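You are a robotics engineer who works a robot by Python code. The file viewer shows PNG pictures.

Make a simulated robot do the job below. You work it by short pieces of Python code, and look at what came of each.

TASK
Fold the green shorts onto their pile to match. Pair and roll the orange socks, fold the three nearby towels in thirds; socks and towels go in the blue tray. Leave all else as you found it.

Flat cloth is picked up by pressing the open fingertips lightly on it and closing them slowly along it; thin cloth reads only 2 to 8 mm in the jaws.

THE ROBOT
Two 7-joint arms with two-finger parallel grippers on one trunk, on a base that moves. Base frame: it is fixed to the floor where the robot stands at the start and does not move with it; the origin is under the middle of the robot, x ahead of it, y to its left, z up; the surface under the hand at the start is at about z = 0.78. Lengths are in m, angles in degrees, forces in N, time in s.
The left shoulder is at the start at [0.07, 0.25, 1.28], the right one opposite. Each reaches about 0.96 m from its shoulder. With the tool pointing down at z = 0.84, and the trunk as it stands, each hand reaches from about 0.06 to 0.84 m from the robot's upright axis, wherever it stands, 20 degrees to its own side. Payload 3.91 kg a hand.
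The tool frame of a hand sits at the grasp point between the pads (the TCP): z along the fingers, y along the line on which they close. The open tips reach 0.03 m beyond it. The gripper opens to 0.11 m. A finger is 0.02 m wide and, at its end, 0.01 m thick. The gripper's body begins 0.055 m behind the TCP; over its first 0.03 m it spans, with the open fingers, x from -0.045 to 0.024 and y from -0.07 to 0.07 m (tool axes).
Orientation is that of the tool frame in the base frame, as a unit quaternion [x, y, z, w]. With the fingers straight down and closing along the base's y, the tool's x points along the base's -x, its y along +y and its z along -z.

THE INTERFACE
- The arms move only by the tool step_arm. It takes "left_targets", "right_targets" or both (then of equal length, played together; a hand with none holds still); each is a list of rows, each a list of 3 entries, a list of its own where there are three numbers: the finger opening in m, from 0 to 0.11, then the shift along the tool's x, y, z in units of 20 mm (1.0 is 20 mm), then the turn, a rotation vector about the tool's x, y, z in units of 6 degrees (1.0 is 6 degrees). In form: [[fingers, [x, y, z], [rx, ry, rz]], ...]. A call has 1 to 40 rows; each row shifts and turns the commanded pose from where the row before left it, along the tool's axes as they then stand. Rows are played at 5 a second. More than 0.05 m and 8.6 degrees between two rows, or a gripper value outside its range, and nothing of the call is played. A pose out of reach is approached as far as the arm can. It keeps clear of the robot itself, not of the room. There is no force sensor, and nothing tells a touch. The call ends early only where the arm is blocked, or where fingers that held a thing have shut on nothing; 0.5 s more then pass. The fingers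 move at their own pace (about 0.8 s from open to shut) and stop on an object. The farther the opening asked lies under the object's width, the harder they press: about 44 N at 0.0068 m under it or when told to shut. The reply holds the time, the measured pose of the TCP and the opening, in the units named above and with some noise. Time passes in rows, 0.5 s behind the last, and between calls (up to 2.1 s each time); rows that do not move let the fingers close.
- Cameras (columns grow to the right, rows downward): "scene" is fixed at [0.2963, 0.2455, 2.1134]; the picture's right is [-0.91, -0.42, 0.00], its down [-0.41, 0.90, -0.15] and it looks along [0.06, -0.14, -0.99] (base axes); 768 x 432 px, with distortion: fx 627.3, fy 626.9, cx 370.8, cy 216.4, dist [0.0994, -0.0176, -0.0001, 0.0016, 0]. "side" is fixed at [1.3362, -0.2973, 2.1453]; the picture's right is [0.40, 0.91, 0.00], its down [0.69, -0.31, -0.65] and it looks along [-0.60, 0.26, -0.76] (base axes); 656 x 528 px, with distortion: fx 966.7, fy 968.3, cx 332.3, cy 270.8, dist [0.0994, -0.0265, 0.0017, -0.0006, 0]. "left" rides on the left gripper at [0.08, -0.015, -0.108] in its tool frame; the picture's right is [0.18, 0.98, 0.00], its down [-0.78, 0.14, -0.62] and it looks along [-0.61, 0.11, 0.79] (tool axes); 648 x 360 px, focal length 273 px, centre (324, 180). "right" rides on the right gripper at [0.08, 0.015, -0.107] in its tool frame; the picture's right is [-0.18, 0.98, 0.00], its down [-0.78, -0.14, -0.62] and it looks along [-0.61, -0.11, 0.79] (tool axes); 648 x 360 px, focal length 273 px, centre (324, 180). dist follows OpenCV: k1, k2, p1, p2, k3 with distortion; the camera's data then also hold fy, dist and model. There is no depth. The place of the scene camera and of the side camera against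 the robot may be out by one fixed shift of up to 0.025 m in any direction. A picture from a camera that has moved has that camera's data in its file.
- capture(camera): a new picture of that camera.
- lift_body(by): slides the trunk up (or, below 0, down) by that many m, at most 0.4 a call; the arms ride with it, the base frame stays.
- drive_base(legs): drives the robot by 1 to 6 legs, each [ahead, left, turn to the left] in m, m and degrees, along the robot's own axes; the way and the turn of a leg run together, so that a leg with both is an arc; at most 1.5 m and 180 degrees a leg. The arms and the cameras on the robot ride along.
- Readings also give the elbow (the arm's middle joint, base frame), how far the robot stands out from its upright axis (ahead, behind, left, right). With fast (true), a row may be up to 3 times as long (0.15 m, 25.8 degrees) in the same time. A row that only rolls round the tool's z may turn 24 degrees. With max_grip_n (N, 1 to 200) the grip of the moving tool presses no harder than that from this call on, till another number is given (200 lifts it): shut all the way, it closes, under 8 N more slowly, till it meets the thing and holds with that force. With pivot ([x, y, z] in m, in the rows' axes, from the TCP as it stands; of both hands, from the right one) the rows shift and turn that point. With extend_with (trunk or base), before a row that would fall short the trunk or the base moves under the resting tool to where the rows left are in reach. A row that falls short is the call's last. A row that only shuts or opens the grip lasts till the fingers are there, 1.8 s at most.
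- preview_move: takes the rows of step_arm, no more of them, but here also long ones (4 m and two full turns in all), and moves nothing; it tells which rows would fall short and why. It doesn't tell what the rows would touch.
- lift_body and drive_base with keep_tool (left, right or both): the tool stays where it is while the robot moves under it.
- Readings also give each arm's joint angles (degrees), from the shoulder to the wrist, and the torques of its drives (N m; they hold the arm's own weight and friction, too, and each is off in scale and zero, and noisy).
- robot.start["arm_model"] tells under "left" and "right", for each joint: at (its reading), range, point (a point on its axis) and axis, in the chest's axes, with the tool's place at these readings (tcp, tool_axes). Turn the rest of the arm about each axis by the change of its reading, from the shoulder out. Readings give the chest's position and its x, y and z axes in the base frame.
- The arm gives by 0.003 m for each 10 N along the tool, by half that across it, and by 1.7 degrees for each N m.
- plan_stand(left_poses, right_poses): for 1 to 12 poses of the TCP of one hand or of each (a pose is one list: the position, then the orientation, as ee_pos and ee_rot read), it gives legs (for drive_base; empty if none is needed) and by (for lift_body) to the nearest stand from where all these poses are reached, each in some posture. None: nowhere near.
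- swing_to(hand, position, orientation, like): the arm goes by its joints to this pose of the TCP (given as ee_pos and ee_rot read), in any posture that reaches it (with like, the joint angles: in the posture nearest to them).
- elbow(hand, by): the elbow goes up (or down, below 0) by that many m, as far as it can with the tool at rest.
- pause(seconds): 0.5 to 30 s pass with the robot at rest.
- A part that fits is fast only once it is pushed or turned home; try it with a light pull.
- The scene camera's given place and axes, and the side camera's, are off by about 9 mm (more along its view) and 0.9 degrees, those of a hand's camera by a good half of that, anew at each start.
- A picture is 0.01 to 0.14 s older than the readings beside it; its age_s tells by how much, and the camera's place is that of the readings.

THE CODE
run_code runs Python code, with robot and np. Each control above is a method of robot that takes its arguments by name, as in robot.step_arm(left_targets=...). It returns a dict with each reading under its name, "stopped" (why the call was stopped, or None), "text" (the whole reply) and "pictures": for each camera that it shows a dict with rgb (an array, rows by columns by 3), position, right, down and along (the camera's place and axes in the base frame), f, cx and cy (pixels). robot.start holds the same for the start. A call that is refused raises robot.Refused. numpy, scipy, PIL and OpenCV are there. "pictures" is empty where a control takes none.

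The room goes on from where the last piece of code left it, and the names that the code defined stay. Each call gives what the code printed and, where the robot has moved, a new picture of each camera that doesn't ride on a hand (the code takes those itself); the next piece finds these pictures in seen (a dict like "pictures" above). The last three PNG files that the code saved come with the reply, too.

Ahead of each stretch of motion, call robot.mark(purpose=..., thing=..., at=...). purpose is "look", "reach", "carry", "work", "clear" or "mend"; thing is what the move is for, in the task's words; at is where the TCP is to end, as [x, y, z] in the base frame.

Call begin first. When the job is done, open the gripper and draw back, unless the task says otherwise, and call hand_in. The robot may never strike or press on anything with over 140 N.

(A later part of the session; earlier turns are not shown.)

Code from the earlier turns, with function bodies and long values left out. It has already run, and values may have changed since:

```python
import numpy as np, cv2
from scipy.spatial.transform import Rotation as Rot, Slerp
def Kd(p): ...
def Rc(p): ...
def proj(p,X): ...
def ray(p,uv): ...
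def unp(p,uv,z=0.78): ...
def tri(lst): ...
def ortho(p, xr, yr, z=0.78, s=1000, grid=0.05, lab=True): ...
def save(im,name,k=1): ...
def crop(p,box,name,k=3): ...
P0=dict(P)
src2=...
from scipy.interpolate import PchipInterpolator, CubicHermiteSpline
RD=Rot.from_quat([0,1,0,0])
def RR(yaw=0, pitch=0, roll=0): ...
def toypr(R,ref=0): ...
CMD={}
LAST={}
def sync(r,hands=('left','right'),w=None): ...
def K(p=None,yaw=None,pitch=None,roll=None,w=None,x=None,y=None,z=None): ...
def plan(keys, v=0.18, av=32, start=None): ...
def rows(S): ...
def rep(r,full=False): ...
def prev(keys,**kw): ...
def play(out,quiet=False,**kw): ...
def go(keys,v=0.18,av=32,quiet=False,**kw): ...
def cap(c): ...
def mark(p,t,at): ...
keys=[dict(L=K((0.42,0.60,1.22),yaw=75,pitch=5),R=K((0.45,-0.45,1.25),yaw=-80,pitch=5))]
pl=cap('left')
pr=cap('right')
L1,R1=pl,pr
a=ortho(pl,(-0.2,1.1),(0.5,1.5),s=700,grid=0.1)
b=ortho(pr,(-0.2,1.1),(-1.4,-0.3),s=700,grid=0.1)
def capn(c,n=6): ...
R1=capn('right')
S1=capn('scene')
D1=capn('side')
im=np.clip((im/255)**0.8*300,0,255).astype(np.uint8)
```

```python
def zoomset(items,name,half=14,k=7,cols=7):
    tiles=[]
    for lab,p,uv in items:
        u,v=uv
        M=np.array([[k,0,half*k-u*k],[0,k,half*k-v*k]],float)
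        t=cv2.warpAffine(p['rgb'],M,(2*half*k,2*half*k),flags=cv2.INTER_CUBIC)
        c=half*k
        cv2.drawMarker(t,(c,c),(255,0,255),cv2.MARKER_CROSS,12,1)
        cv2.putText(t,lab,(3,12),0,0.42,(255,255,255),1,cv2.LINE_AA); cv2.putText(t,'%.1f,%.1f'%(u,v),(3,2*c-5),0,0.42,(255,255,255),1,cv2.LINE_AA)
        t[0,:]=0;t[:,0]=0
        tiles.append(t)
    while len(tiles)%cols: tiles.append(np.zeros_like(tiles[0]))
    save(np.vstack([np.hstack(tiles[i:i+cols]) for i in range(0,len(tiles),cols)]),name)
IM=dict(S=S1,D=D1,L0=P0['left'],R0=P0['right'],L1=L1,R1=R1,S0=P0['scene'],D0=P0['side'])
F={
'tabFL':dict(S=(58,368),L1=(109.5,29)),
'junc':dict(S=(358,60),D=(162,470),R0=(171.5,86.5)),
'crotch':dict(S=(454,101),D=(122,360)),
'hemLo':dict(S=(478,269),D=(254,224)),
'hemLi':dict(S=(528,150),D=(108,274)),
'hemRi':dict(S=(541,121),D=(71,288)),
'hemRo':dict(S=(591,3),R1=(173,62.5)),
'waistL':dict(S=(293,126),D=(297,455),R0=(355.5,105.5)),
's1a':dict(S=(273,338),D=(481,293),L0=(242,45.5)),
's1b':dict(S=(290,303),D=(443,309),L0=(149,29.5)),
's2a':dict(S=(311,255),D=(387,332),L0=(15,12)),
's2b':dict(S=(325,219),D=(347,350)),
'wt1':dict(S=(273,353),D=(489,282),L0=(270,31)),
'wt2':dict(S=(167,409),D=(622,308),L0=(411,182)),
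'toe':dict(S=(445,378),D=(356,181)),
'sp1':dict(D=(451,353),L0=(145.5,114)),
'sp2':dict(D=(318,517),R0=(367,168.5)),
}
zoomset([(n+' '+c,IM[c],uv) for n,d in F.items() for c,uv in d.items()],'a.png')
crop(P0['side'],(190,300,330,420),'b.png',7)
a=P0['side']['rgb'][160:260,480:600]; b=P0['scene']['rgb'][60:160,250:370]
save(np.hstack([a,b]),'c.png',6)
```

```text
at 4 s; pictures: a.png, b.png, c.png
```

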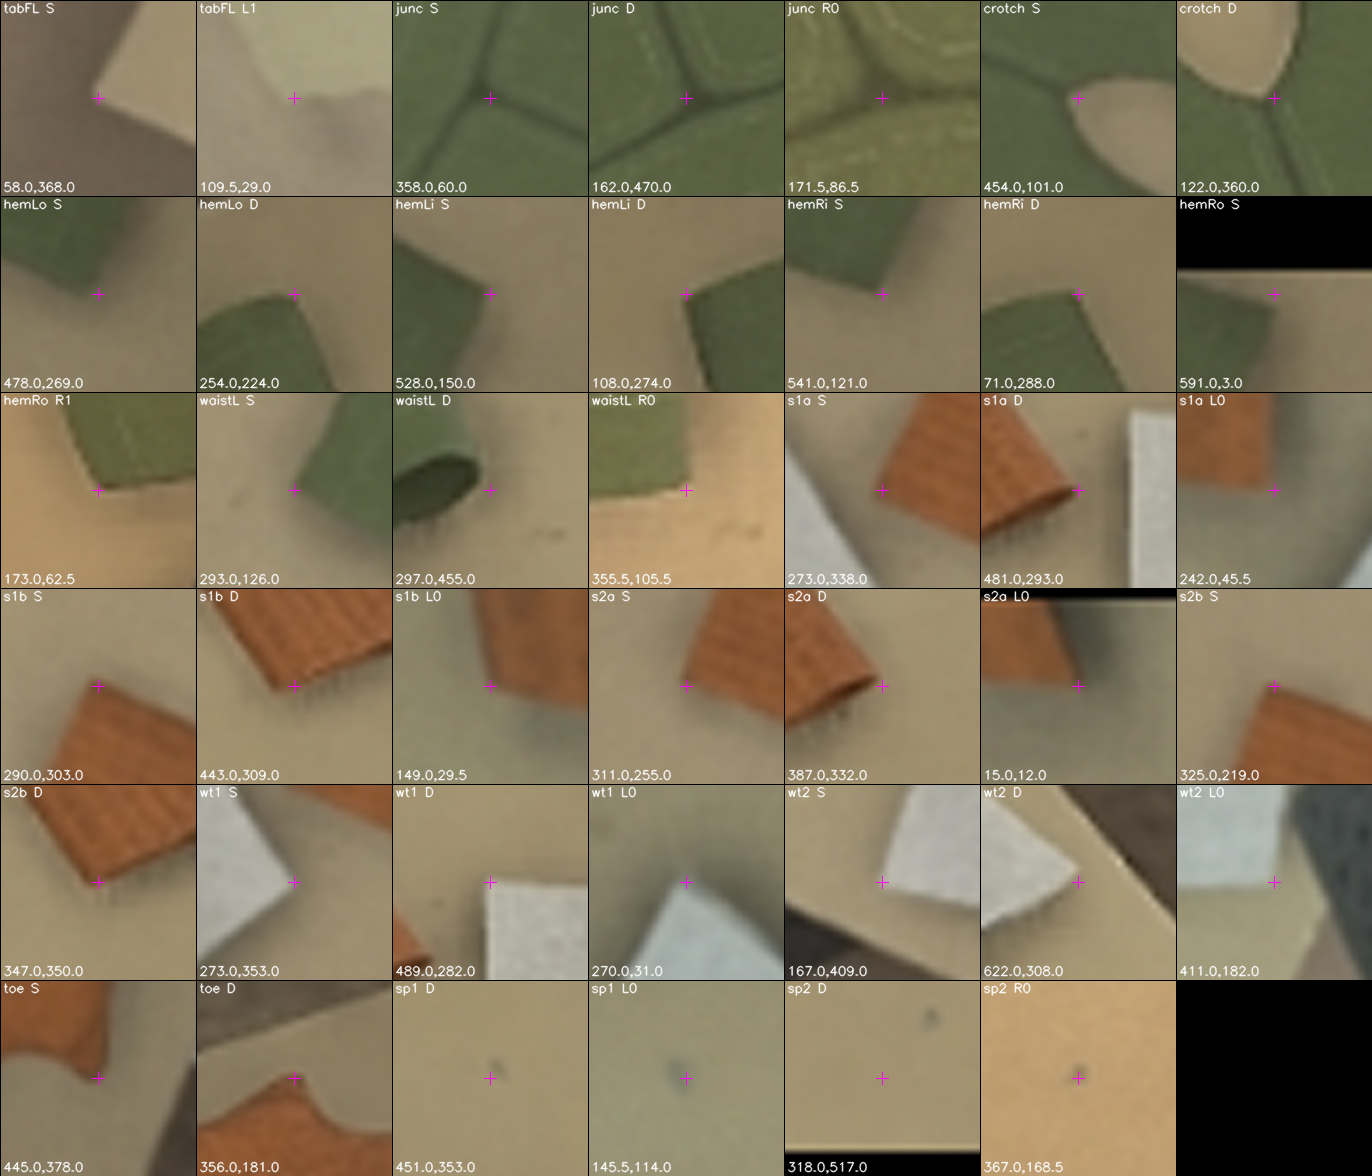

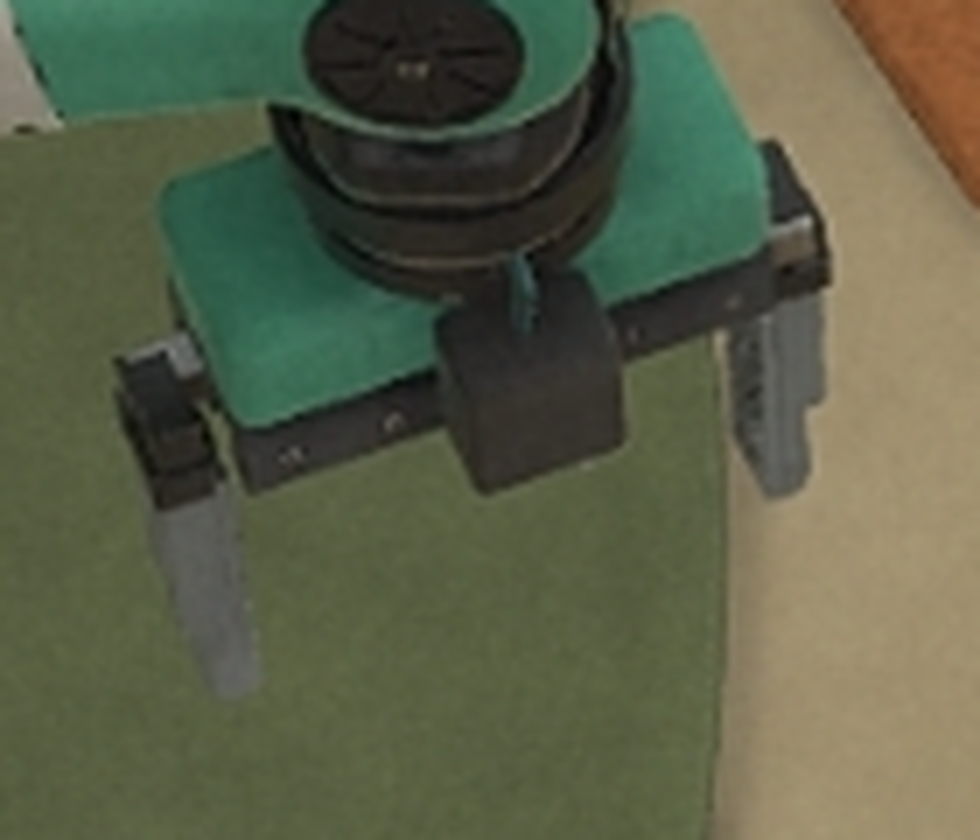

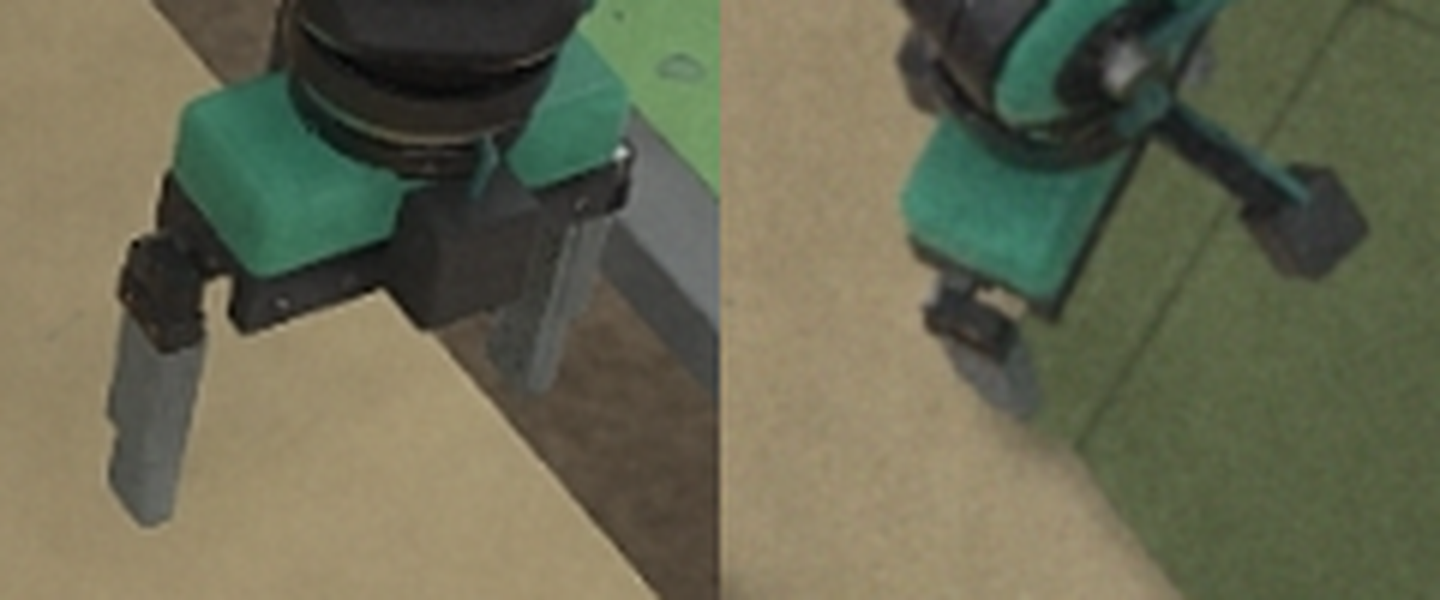

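```python
from scipy.optimize import least_squares
F={
'tabFL':dict(S=(57.2,367.3),L1=(108.5,28.7)),
'junc':dict(S=(356.6,59.4),D=(163.5,470),R0=(171.2,85.5)),
'crotch':dict(S=(452.5,101),D=(120.5,360)),
'hemLo':dict(S=(477.3,269.3),D=(254,224)),
'hemLi':dict(S=(527.7,149.6),D=(107.6,274.4)),
'hemRi':dict(S=(540.5,121),D=(71,287.5)),
'hemRo':dict(S=(591,4.8),R1=(173.2,62.5)),
'waistL':dict(S=(293,125.6),D=(295.3,452.8),R0=(355.9,105.2)),
's1a':dict(S=(272,338),D=(480.7,293),L0=(241.8,45.4)),
's1b':dict(S=(289.3,302),D=(440.6,309.5),L0=(149,29.5)),
's2a':dict(S=(310.4,254.6),D=(386.3,331),L0=(15,11.9)),
's2b':dict(S=(324.3,218.7),D=(346,350.2)),
'wt1':dict(S=(272.7,353.2),D=(488.2,281.8),L0=(269.6,30.6)),
'wt2':dict(S=(167,409.4),D=(622.2,306.2),L0=(411,182.3)),
'toe':dict(S=(445,378.5),D=(356,180.5)),
'sp1':dict(D=(452,351.8),L0=(144.6,113.4)),
'sp2':dict(D=(325,508.2),R0=(367,168)),
}
def toolpt(r,h,p): return np.array(r[h+'_ee_pos'])+Rot.from_quat(r[h+'_ee_rot']).apply(p)
r0=robot.start
KN=[('D',toolpt(r0,'right',(-.008,-.06,.03)),(223.5,398.8)),('D',toolpt(r0,'right',(-.008,.06,.03)),(301.6,370.2)),
('D',toolpt(r0,'left',(-.008,-.06,.03)),(505.3,246.7)),('D',toolpt(r0,'left',(-.008,.06,.03)),(569.5,224.8)),
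('S',toolpt(r0,'right',(.006,.06,.03)),(299.8,128.7)),
('L0',toolpt(r0,'left',(.008,-.06,.03)),(216,112)),('L0',toolpt(r0,'left',(.008,.06,.03)),(432,147)),
('R0',toolpt(r0,'right',(.008,-.06,.03)),(220,143)),('R0',toolpt(r0,'right',(.008,.06,.03)),(429,107))]
for c,X,uv in KN: print(c,uv,proj(IM[c],X).round(1))
def corr(p,c):
    R=Rc(p); U,_,Vt=np.linalg.svd(R); R=U@Vt
    q=dict(p); q['position']=p['position']+R.T@c[:3]
    R2=Rot.from_rotvec(c[3:6]).as_matrix()@R
    q['right'],q['down'],q['along']=R2
    return q
ci={'S':0,'D':1,'L':2,'R':3}
names=list(F); hz=dict(tabFL=(0,.0005),sp1=(0,.0005),sp2=(0,.0005),wt1=(.01,.01),wt2=(.01,.01),waistL=(.01,.004))
def res(x):
    C=x[:24].reshape(4,6); zt=x[24]; X=x[25:].reshape(-1,3); o=[]
    cams={k:corr(IM[k],C[ci[k[0]]]) for k in IM}
    for n,Xi in zip(names,X):
        for c,uv in F[n].items(): o+=list((proj(cams[c],Xi)[0]-uv)/(0.7 if c in 'SD' else 1.5))
        h,s=hz.get(n,(.005,.002)); o.append((Xi[2]-zt-h)/s)
    for c,Xk,uv in KN: o+=list((proj(cams[c],Xk)[0]-uv)/(2 if c in 'SD' else 2.5))
    for i in range(4):
        o+=list(C[i,:3]/(0.015 if i<2 else 0.004))+list(C[i,3:]/np.radians(0.6 if i<2 else 0.4))
    o.append((zt-.78)/.01)
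    return np.array(o)
x0=np.r_[np.zeros(24),.78,np.concatenate([unp(IM[list(F[n])[0]],[list(F[n].values())[0]])[0] for n in names])]
s=least_squares(res,x0,x_scale=0.01); C=s.x[:24].reshape(4,6)
cov=np.linalg.inv(s.jac.T@s.jac)
print('cost',s.cost,'zt',s.x[24],np.sqrt(cov[24,24])); print(np.c_[C[:,:3]*1000,np.degrees(C[:,3:])].round(2))
for n,X in zip(names,s.x[25:].reshape(-1,3)): print(n,X.round(4))
for c,X,uv in KN: print(c,uv,proj(corr(IM[c],C[ci[c[0]]]),X).round(1))
```

```text
D (223.5, 398.8) [[227.5 415.8]]
D (301.6, 370.2) [[303.9 387. ]]
D (505.3, 246.7) [[504.7 264.4]]
D (569.5, 224.8) [[566.1 242.7]]
S (299.8, 128.7) [[297.9 130.9]]
L0 (216, 112) [[217.6 116.3]]
L0 (432, 147) [[426.9 150.2]]
R0 (220, 143) [[220.3 148. ]]
R0 (429, 107) [[430.1 113.9]]
cost 13.189740386202926 zt 0.7819183855274403 0.0018089208869396084
[[ 2.53  7.28 12.83 -0.25  0.37  0.97]
 [12.71 14.46 12.88  0.51  0.36 -0.05]
 [-0.42  1.57  2.68 -0.03  0.32 -0.12]
 [ 0.04  3.02 -1.12  0.   -0.04 -0.25]]
tabFL [0.8199 0.6123 0.7819]
junc [ 0.5656 -0.2359  0.7879]
crotch [ 0.3368 -0.2411  0.786 ]
hemLo [0.1381 0.0711 0.788 ]
hemLi [ 0.1465 -0.2113  0.7867]
hemRi [ 0.1485 -0.2792  0.7864]
hemRo [ 0.1559 -0.5639  0.7873]
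waistL [ 0.6226 -0.0408  0.7921]
s1a [0.4584 0.3804 0.788 ]
s1b [0.4604 0.2998 0.7862]
s2a [0.4654 0.1923 0.7874]
s2b [0.473  0.1121 0.7865]
wt1 [0.4423 0.4051 0.7903]
wt2 [0.5825 0.5904 0.7884]
toe [0.1075 0.2984 0.7861]
sp1 [0.5462 0.2765 0.782 ]
sp2 [ 0.7209 -0.0338  0.7819]
D (223.5, 398.8) [[224.2 398.2]]
D (301.6, 370.2) [[301.2 369.5]]
D (505.3, 246.7) [[504.8 246.9]]
D (569.5, 224.8) [[567. 225.]]
S (299.8, 128.7) [[301.5 127.8]]
L0 (216, 112) [[218.1 112.7]]
L0 (432, 147) [[431.  146.9]]
R0 (220, 143) [[220.5 143.6]]
R0 (429, 107) [[428.7 108.4]]
at 4 s; pictures: none, as the robot has not moved
```

```python
CAL=dict(scene=C[0].copy(),side=C[1].copy(),left=C[2].copy(),right=C[3].copy())
ZT=0.781
def cap(c,n=4):
    ps=[robot.capture(camera=c)['pictures'][c] for i in range(n)]
    p=dict(ps[-1]); p['rgb']=np.mean([q['rgb'] for q in ps],0).round().astype(np.uint8)
    for k in ('position','right','down','along'): p[k]=np.mean([q[k] for q in ps],0)
    q=corr(p,CAL[c]); q['raw']=p
    return q
def quantw(S):
    S=S.copy(); w=S[:,6].copy(); cur=w[0]
    # hold small changes back: no steps under 4 mm, and straight to shut below 10 mm
    for i in range(1,len(w)):
        t=w[i]
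        fut=w[i:]; j=0
        while j+1<len(fut) and abs(fut[j+1]-fut[j])>1e-7 and (fut[j+1]-fut[j])*(t-cur)>=0: j+=1
        end=fut[j]
        if abs(t-cur)>=0.004:
            cur=end if (abs(end-t)<0.004 or (end<0.001 and t<0.008)) else t
        elif j==0 and abs(t-cur)>0.003: cur=t
        S[i,6]=cur
    return S
_plan=plan
def plan(keys,v=0.18,av=32,start=None):
    return {h:quantw(S) for h,S in _plan(keys,v=v,av=av,start=start).items()}
def base(): return np.array(LAST['robot x, y, heading'])
def drive_to(x,y,hd=0,keep=None):
    b=base(); a=np.radians(b[2]); d=np.array([x-b[0],y-b[1]])
    leg=[float(d[0]*np.cos(a)+d[1]*np.sin(a)),float(-d[0]*np.sin(a)+d[1]*np.cos(a)),float(hd-b[2]) if abs(hd-b[2])>1 else 0.0]
    r=robot.drive_base(legs=[leg],**({'keep_tool':keep} if keep else {}))
    LAST.update(r); sync(r); print('base',r['robot x, y, heading'],'chest',r['chest position'],'out',r['stands out']); rep(r)
    if r['stopped']: print(r['text'])
    return r
R1c=corr(R1,CAL['right'])
print('wall',unp(R1c,[(20,151),(180,145.5)],0))
print(LAST['right_elbow'],LAST['left_elbow'],LAST['stands out'])
mark('reach','green shorts',(0.33,-0.57,1.25))
r=drive_to(-0.12,-0.12)
R2=cap('right'); save(R2['rgb'],'r.png',2)
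save(ortho(R2,(0,0.95),(-1.35,-0.45),z=ZT,s=1000),'o3.png')
```

```text
wall [[-1.36066006 -1.35717141  0.        ]
 [-0.39181366 -1.32607946  0.        ]]
[0.1711, -0.6371, 1.2931] [0.043, 0.634, 1.3901] [0.52, 0.29, 0.71, 0.71]
base [-0.1221, -0.121, -0.0] chest [-0.1184, -0.12, 1.2801] out [0.52, 0.29, 0.71, 0.71]
t=6.1 stopped=None
 left pos [0.2951 0.4785 1.2223] ypr [75.1  5.2 -0.1] w 0.1100 | err [0. 0. 0.] | q [ 23 107 -17 107 102 -92  86]
 right pos [ 0.3299 -0.5702  1.2507] ypr [-79.5   4.9   0. ] w 0.1100 | err [0. 0. 0.] | q [ 92  78 -66 115 -83 115 -63]
at 6 s; pictures: scene, side, r.png, o3.png
```

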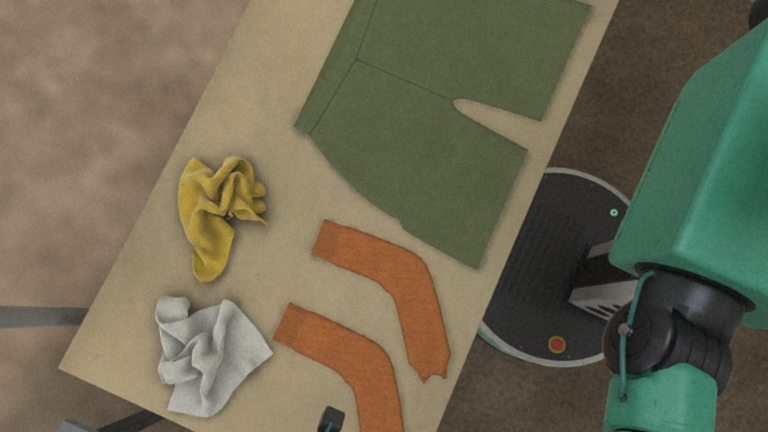

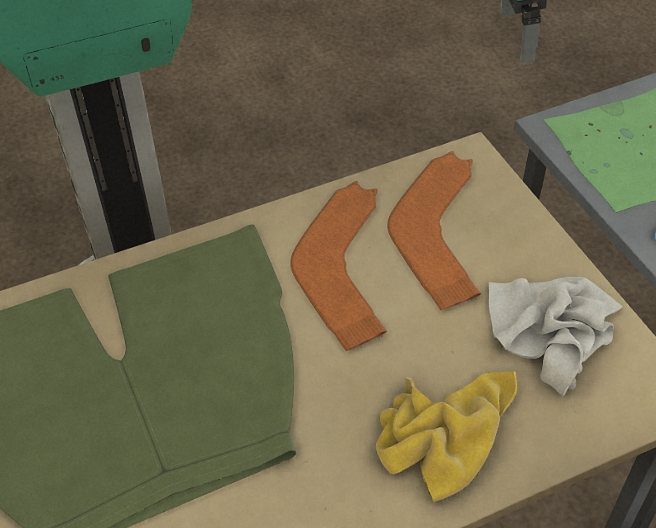

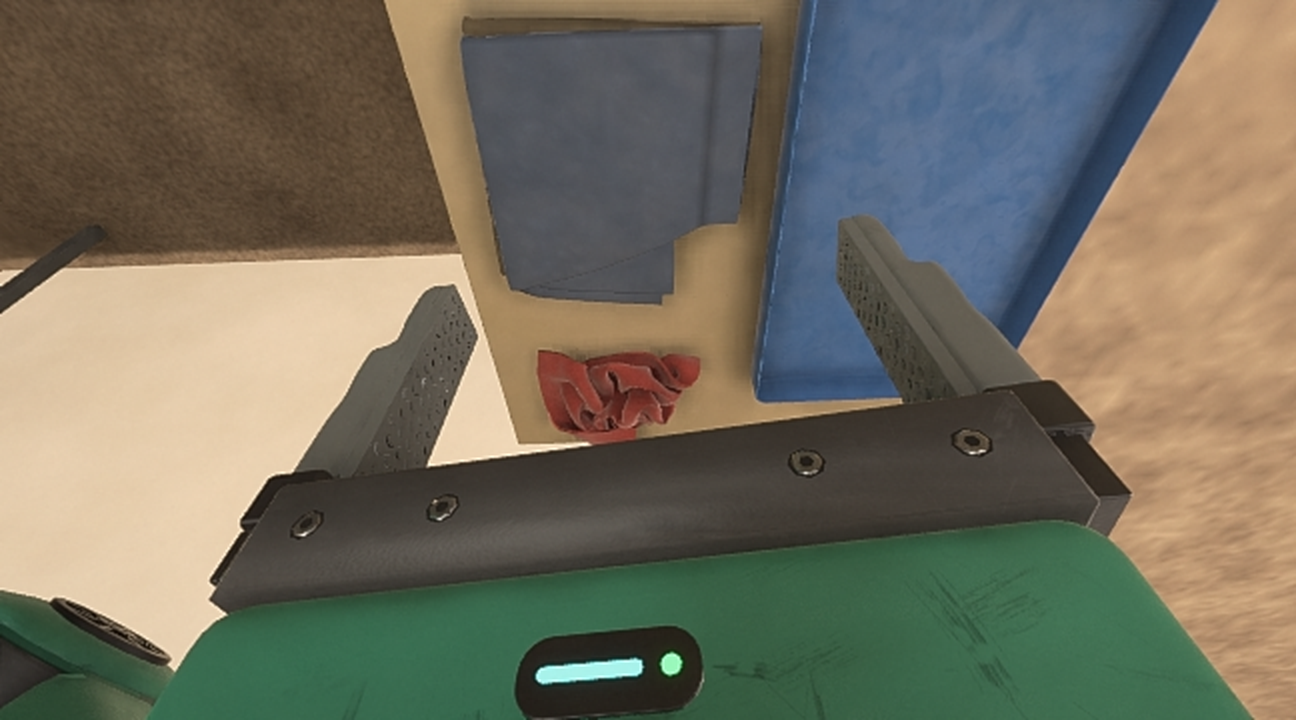

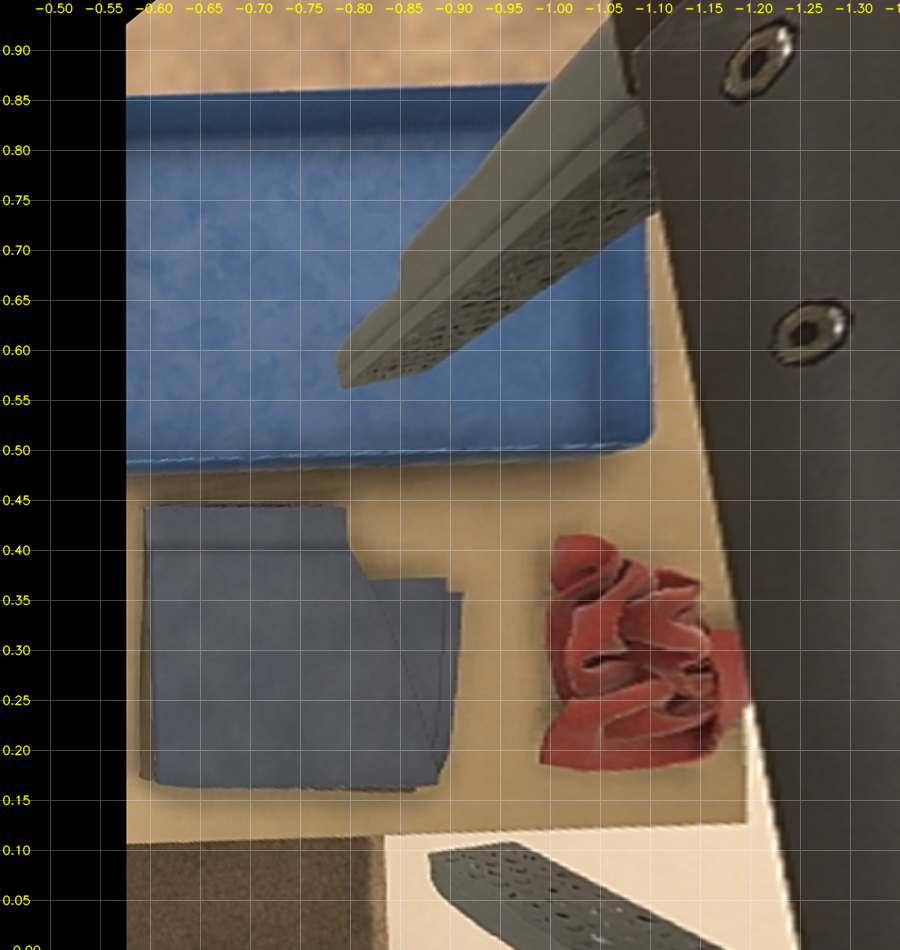

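```python
keys=[dict(L=K((0.18,0.055,0.885),yaw=0,pitch=0,roll=0,w=0.05),R=K((0.16,-0.53,0.91),yaw=-55,pitch=15,roll=0))]
r=prev(keys,v=0.2)
if 'every row' in r['text']:
    mark('look','pile of shorts',(0.16,-0.53,0.91))
    r=go(keys,v=0.2)
    R3=cap('right'); L3=cap('left'); save(R3['rgb'],'r.png',2.4); save(L3['rgb'],'l.png',2)
```

```text
rows 15 step 1 every row is in reach
t=10.3 stopped=None
 left pos [0.1816 0.0557 0.8837] ypr [ 0.  -0.1  0.1] w 0.0500 | err [ 1.6  0.7 -1.3] | q [  20   44  -58  137   40 -104   72]
 right pos [ 0.1609 -0.5303  0.9098] ypr [-54.9  14.8   0. ] w 0.1100 | err [ 0.9 -0.3 -0.2] | q [  50   90  -96  143 -143   71  -58]
at 10 s; pictures: scene, side, r.png, l.png
```

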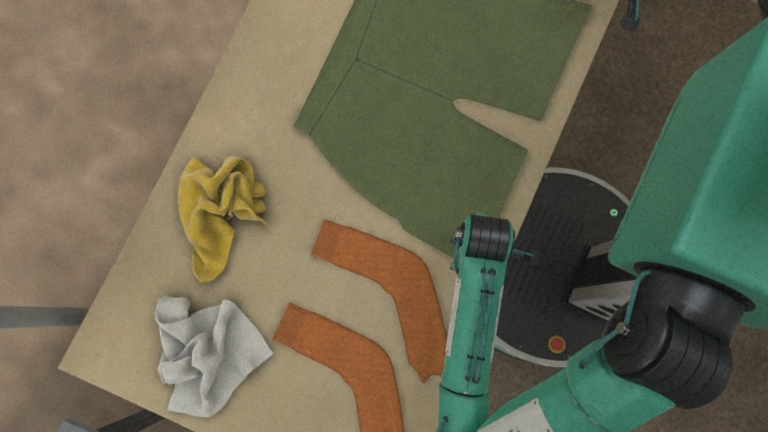

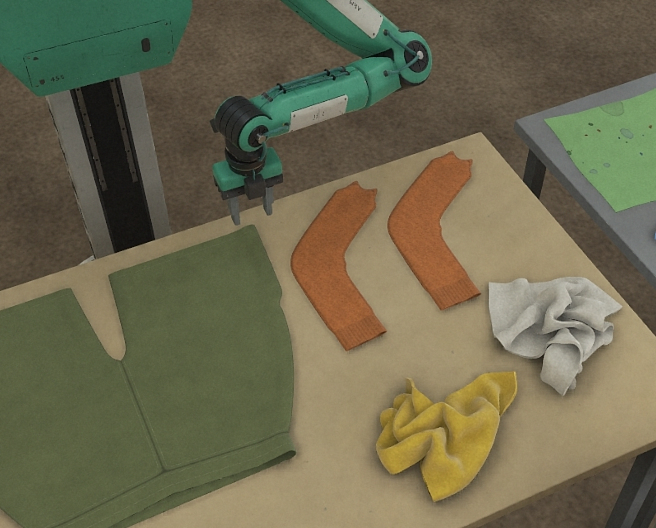

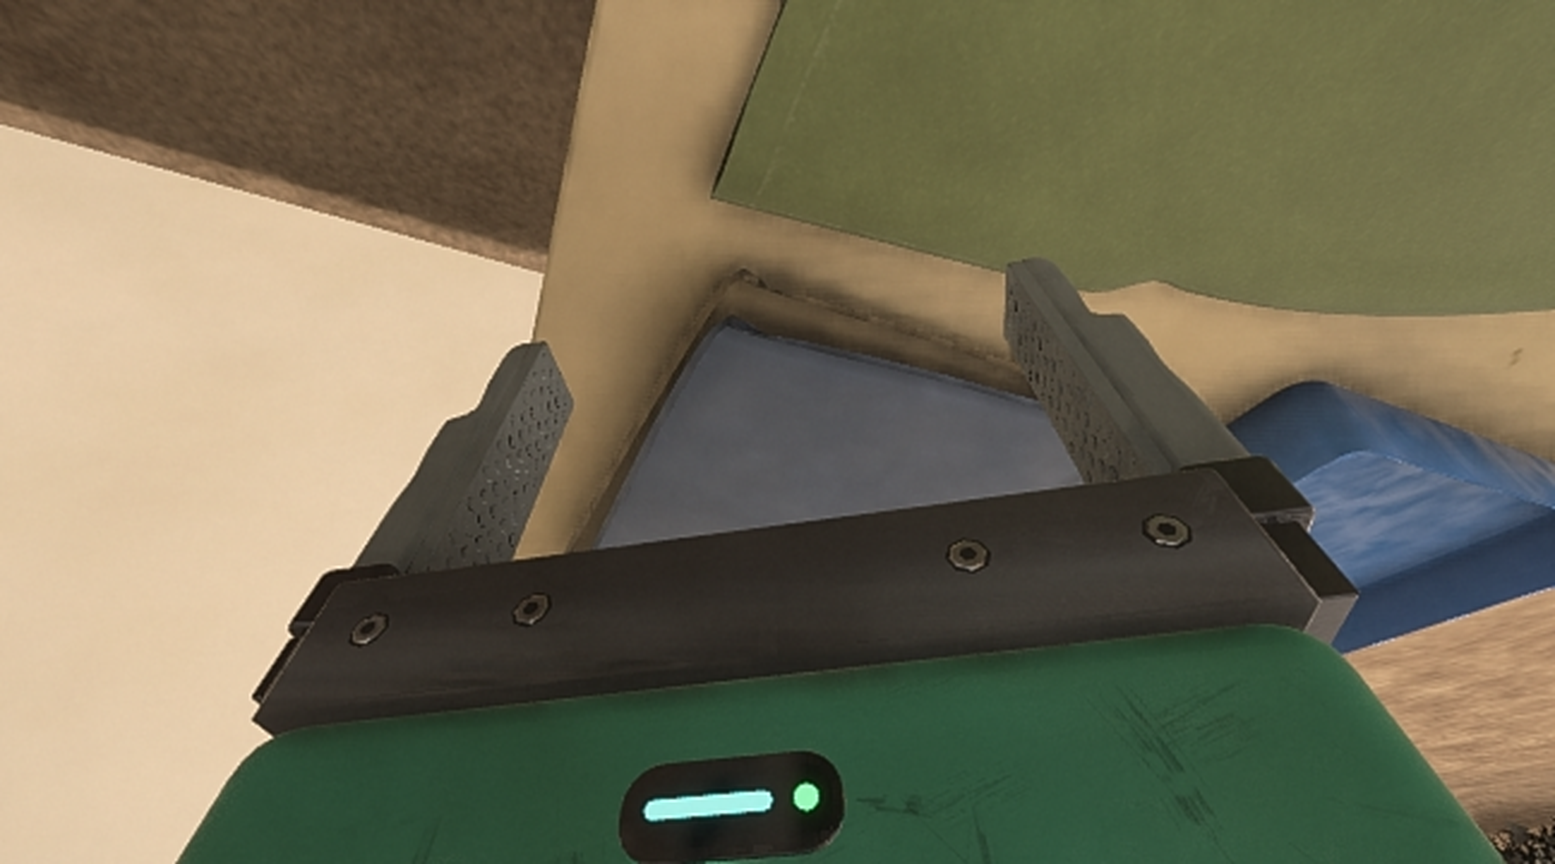

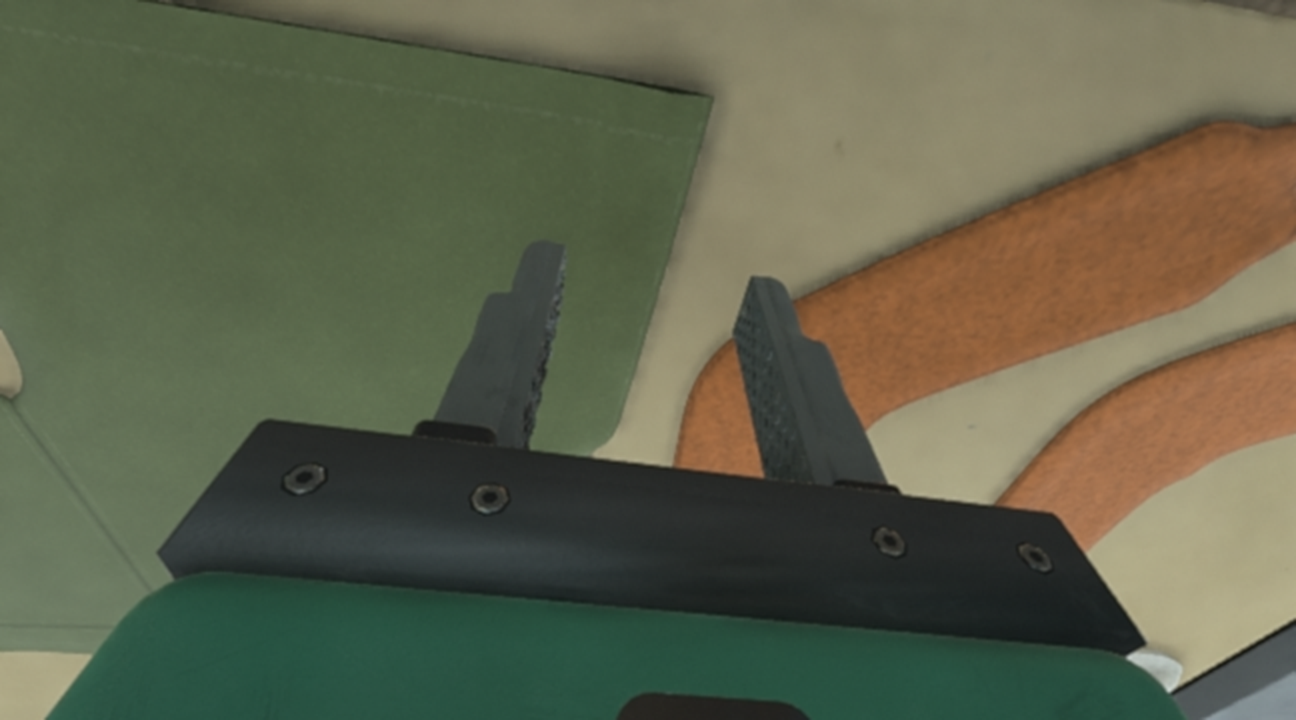

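```python
R3=cap('right',16)
im=R3['rgb'][95:235,235:435].astype(float)
save(np.clip((im/255)**0.8*340-20,0,255).astype(np.uint8),'a.png',7)
im=R2['rgb'][0:165,220:395].astype(float)
save(np.clip((im/255)**0.8*340-20,0,255).astype(np.uint8),'b.png',7)
print('near-left top',tri([(R1c,(186.3,84.5)),(R2,(230.7,19)),(R3,(303,134))]))
print('tan near-left',tri([(R1c,(187.3,75.5)),(R2,(232,9)),(R3,(309,113))]))
print('waist-left',tri([(R1c,(316,79)),(R2,(380,12.5))]))
print('waist-right',tri([(R1c,(316.3,153)),(R2,(369,111))]))
print('hem corner',tri([(R1c,(288.5,185)),(R2,(331,152))]))
print('green hem',tri([(R1c,(173.2,62.5)),(R3,(296.5,82)),(corr(S1,CAL['scene']),(591,4.8))]))
print('green hemL',unp(L3,[(356,48.5)],ZT+.005))
```

```text
near-left top (array([ 0.17718345, -0.59901209,  0.81037441]), array([0.0002, 0.001 , 0.0008]))
tan near-left (array([ 0.17817578, -0.58680027,  0.79444701]), array([0.0005, 0.001 , 0.0011]))
waist-left (array([ 0.44024744, -0.59343326,  0.79693428]), array([0.0011, 0.0011]))
waist-right (array([ 0.43925818, -0.77967673,  0.80683641]), array([0.0014, 0.0014]))
hem corner (array([ 0.35805818, -0.90131246,  0.79470369]), array([0.0012, 0.0012]))
green hem (array([ 0.15712958, -0.56160472,  0.79190499]), array([0.0002, 0.0003, 0.0005]))
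green hemL [[0.1433795  0.07020371 0.786     ]]
at 10 s; pictures: a.png, b.png
```

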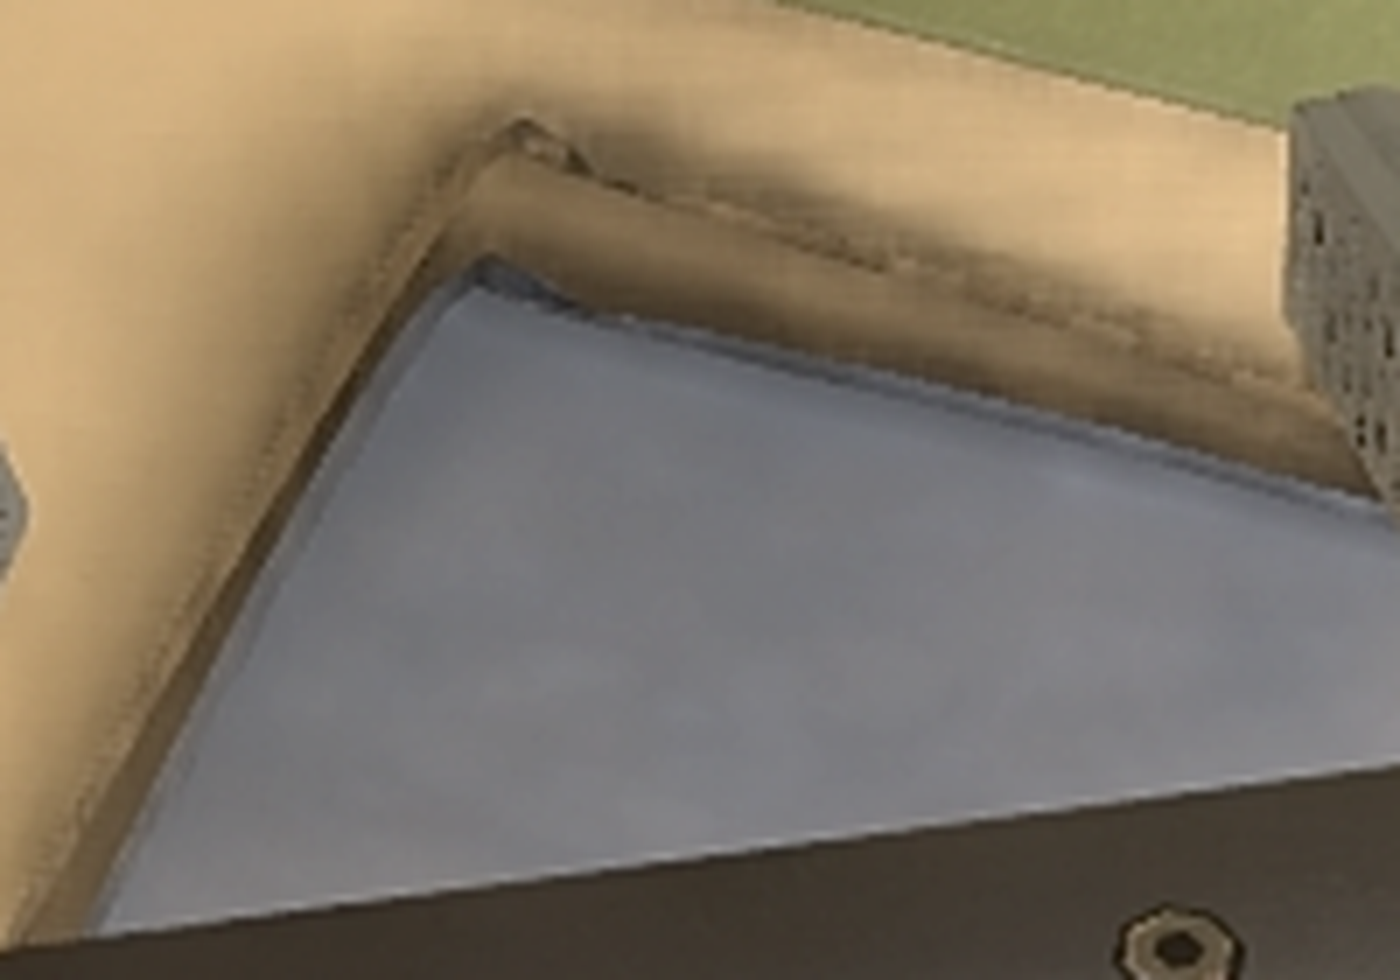

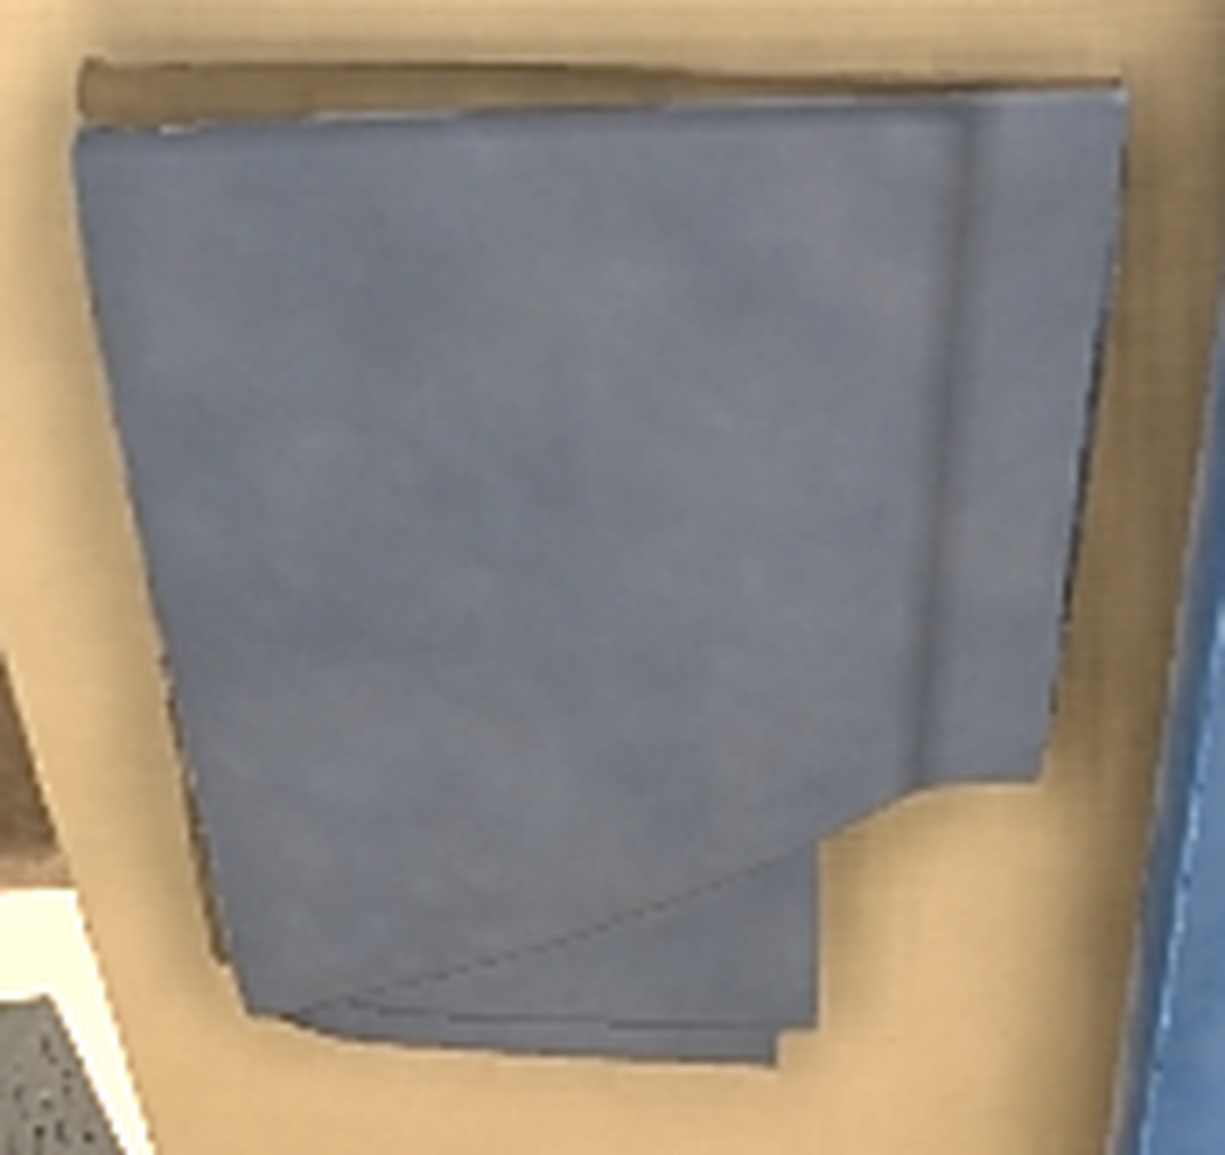

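```python
keys=[dict(R=K((0.42,-0.27,0.93),yaw=-20,pitch=16,w=0.07)),dict(R=K((0.585,-0.058,0.86),yaw=0,pitch=18,w=0.05))]
r=prev(keys+[dict(R=K(z=0.805))],v=0.2)
if 'every row' in r['text']:
    mark('reach','green shorts',(0.585,-0.058,0.86))
    r=go(keys,v=0.2); rep(r,True)
    R4=cap('right'); save(R4['rgb'],'r.png',2)
    a=ortho(R4,(0.5,0.7),(-0.2,0.1),z=ZT+.008,s=2000,grid=0.02,lab=True); b=ortho(L3,(0.1,0.3),(-0.1,0.2),z=ZT+.006,s=2000,grid=0.02)
    save(np.hstack([a,b]),'o3.png')
```

```text
rows 20 step 1 every row is in reach
t=15.2 stopped=None
 left pos [0.1822 0.0575 0.8838] ypr [ 0. -0.  0.] w 0.0500 | err [ 2.2  2.5 -1.2] | q [  19   44  -59  138   40 -104   72]
 right pos [ 0.5856 -0.0584  0.8601] ypr [ 0.1 18.1 -0. ] w 0.0500 | err [ 0.6 -0.4  0.1] | q [  70    1  -94   58 -122   67 -115]
t=15.2 stopped=None
 left pos [0.1822 0.0575 0.8838] ypr [ 0. -0.  0.] w 0.0500 | err [ 2.2  2.5 -1.2] | q [  19   44  -59  138   40 -104   72] elbow [0.057, 0.3992, 1.004] tq [9.06, 8.5, 6.19, 6.78, -0.2, 0.02, 0.16]
 right pos [ 0.5856 -0.0584  0.8601] ypr [ 0.1 18.1 -0. ] w 0.0500 | err [ 0.6 -0.4  0.1] | q [  70    1  -94   58 -122   67 -115] elbow [0.3251, -0.3571, 1.141] tq [25.49, -2.51, 9.2, 3.29, -0.18, -0.13, -0.25]
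at 15 s; pictures: scene, side, r.png, o3.png
```

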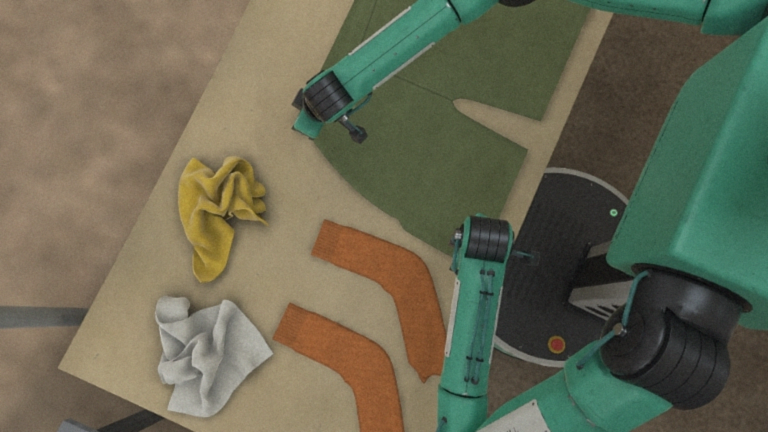

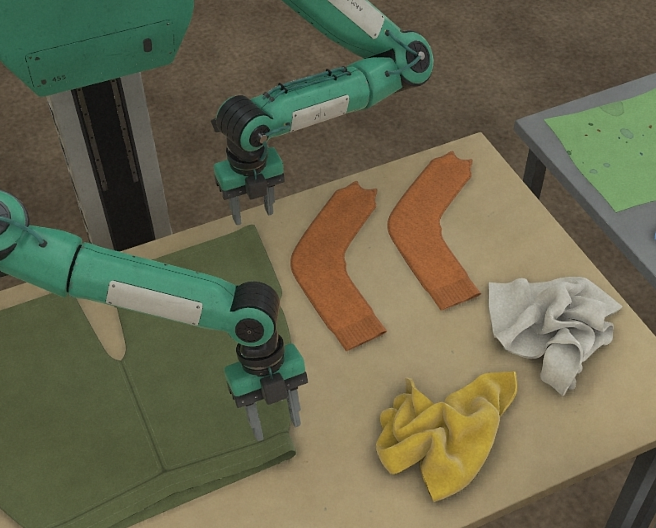

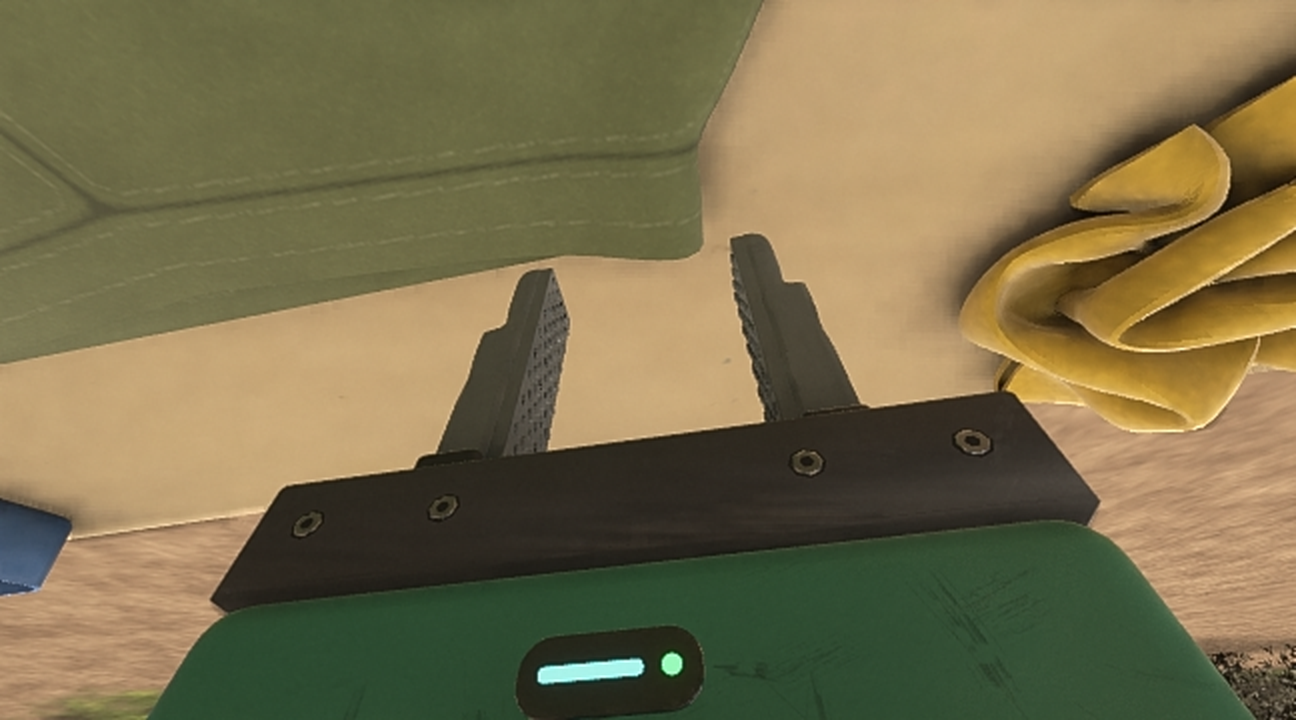

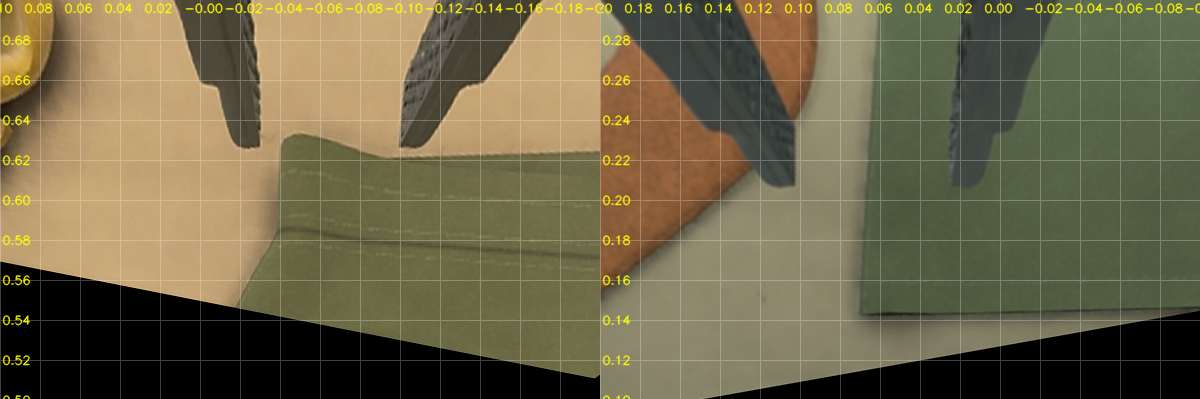

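```python
AM=robot.start['arm_model']
def fk(h,q,r=None):
    m=AM[h]; T=np.eye(4); axes=[];pts=[]
    for i in range(7):
        a=np.array(m['axis'][i]);a=a/np.linalg.norm(a);p=np.array(m['point'][i])
        axes.append(T[:3,:3]@a); pts.append(T[:3,:3]@p+T[:3,3])
        R=Rot.from_rotvec(a*np.radians(q[i]-m['at'][i])).as_matrix(); E=np.eye(4);E[:3,:3]=R;E[:3,3]=p-R@p; T=T@E
    tcp=T[:3,:3]@np.array(m['tcp'])+T[:3,3]; Rt=T[:3,:3]@np.array(m['tool_axes']).T
    return tcp,Rt,np.array(axes),np.array(pts)
def force(h,ra,rb):
    tcp,Rt,ax,pt=fk(h,rb[h+'_joint angles']); tip=tcp+Rt[:,2]*0.03
    J=np.cross(ax,tip-pt)
    dt=np.array(rb[h+'_joint torques'])-np.array(ra[h+'_joint torques'])
    f=np.linalg.lstsq(J,-dt,rcond=None)[0]
    return f.round(1)
mark('reach','green shorts',(0.585,-0.057,0.81))
ra=go([dict(L=K((0.172,0.049,0.823)),R=K((0.585,-0.057,0.822)))],v=0.1)
rb=go([dict(L=K(z=0.812),R=K(z=0.8105),t=0.6)])
for h in ('left','right'): print(h,force(h,ra,rb),ra[h+'_joint torques'],rb[h+'_joint torques'])
a=cap('left');b=cap('right')
save(np.hstack([a['rgb'][40:240,200:450],b['rgb'][40:240,200:450]]),'a.png',3)
```

```text
t=17.0 stopped=None
 left pos [0.1741 0.0502 0.8221] ypr [ 0. -0.  0.] w 0.0500 | err [ 2.1  1.2 -0.9] | q [ 16  44 -63 131  33 -96  71]
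 right pos [ 0.5856 -0.0566  0.8221] ypr [ 0.1 18.1 -0. ] w 0.0500 | err [0.6 0.4 0.1] | q [  67   -1  -95   52 -123   63 -116]
t=18.1 stopped=None
 left pos [0.1739 0.0498 0.8125] ypr [ 0.   0.1 -0.1] w 0.0499 | err [1.9 0.8 0.5] | q [ 15  44 -64 130  32 -94  70]
 right pos [ 0.5855 -0.0559  0.8165] ypr [ 0.3 18.3 -0.3] w 0.0499 | err [0.5 1.1 6. ] | q [  66   -2  -96   51 -123   63 -117]
left [ 0.7 -0.   3.3] [8.08, 8.46, 5.5, 6.52, -0.23, -0.05, 0.16] [6.75, 8.85, 4.92, 5.66, -0.17, 0.23, 0.11]
right [-1.8 -1.2 12. ] [25.53, -2.51, 8.58, 3.2, -0.24, -0.02, -0.2] [18.97, -1.79, 5.14, 1.77, 0.49, 0.2, -0.14]
at 18 s; pictures: scene, side, a.png
```

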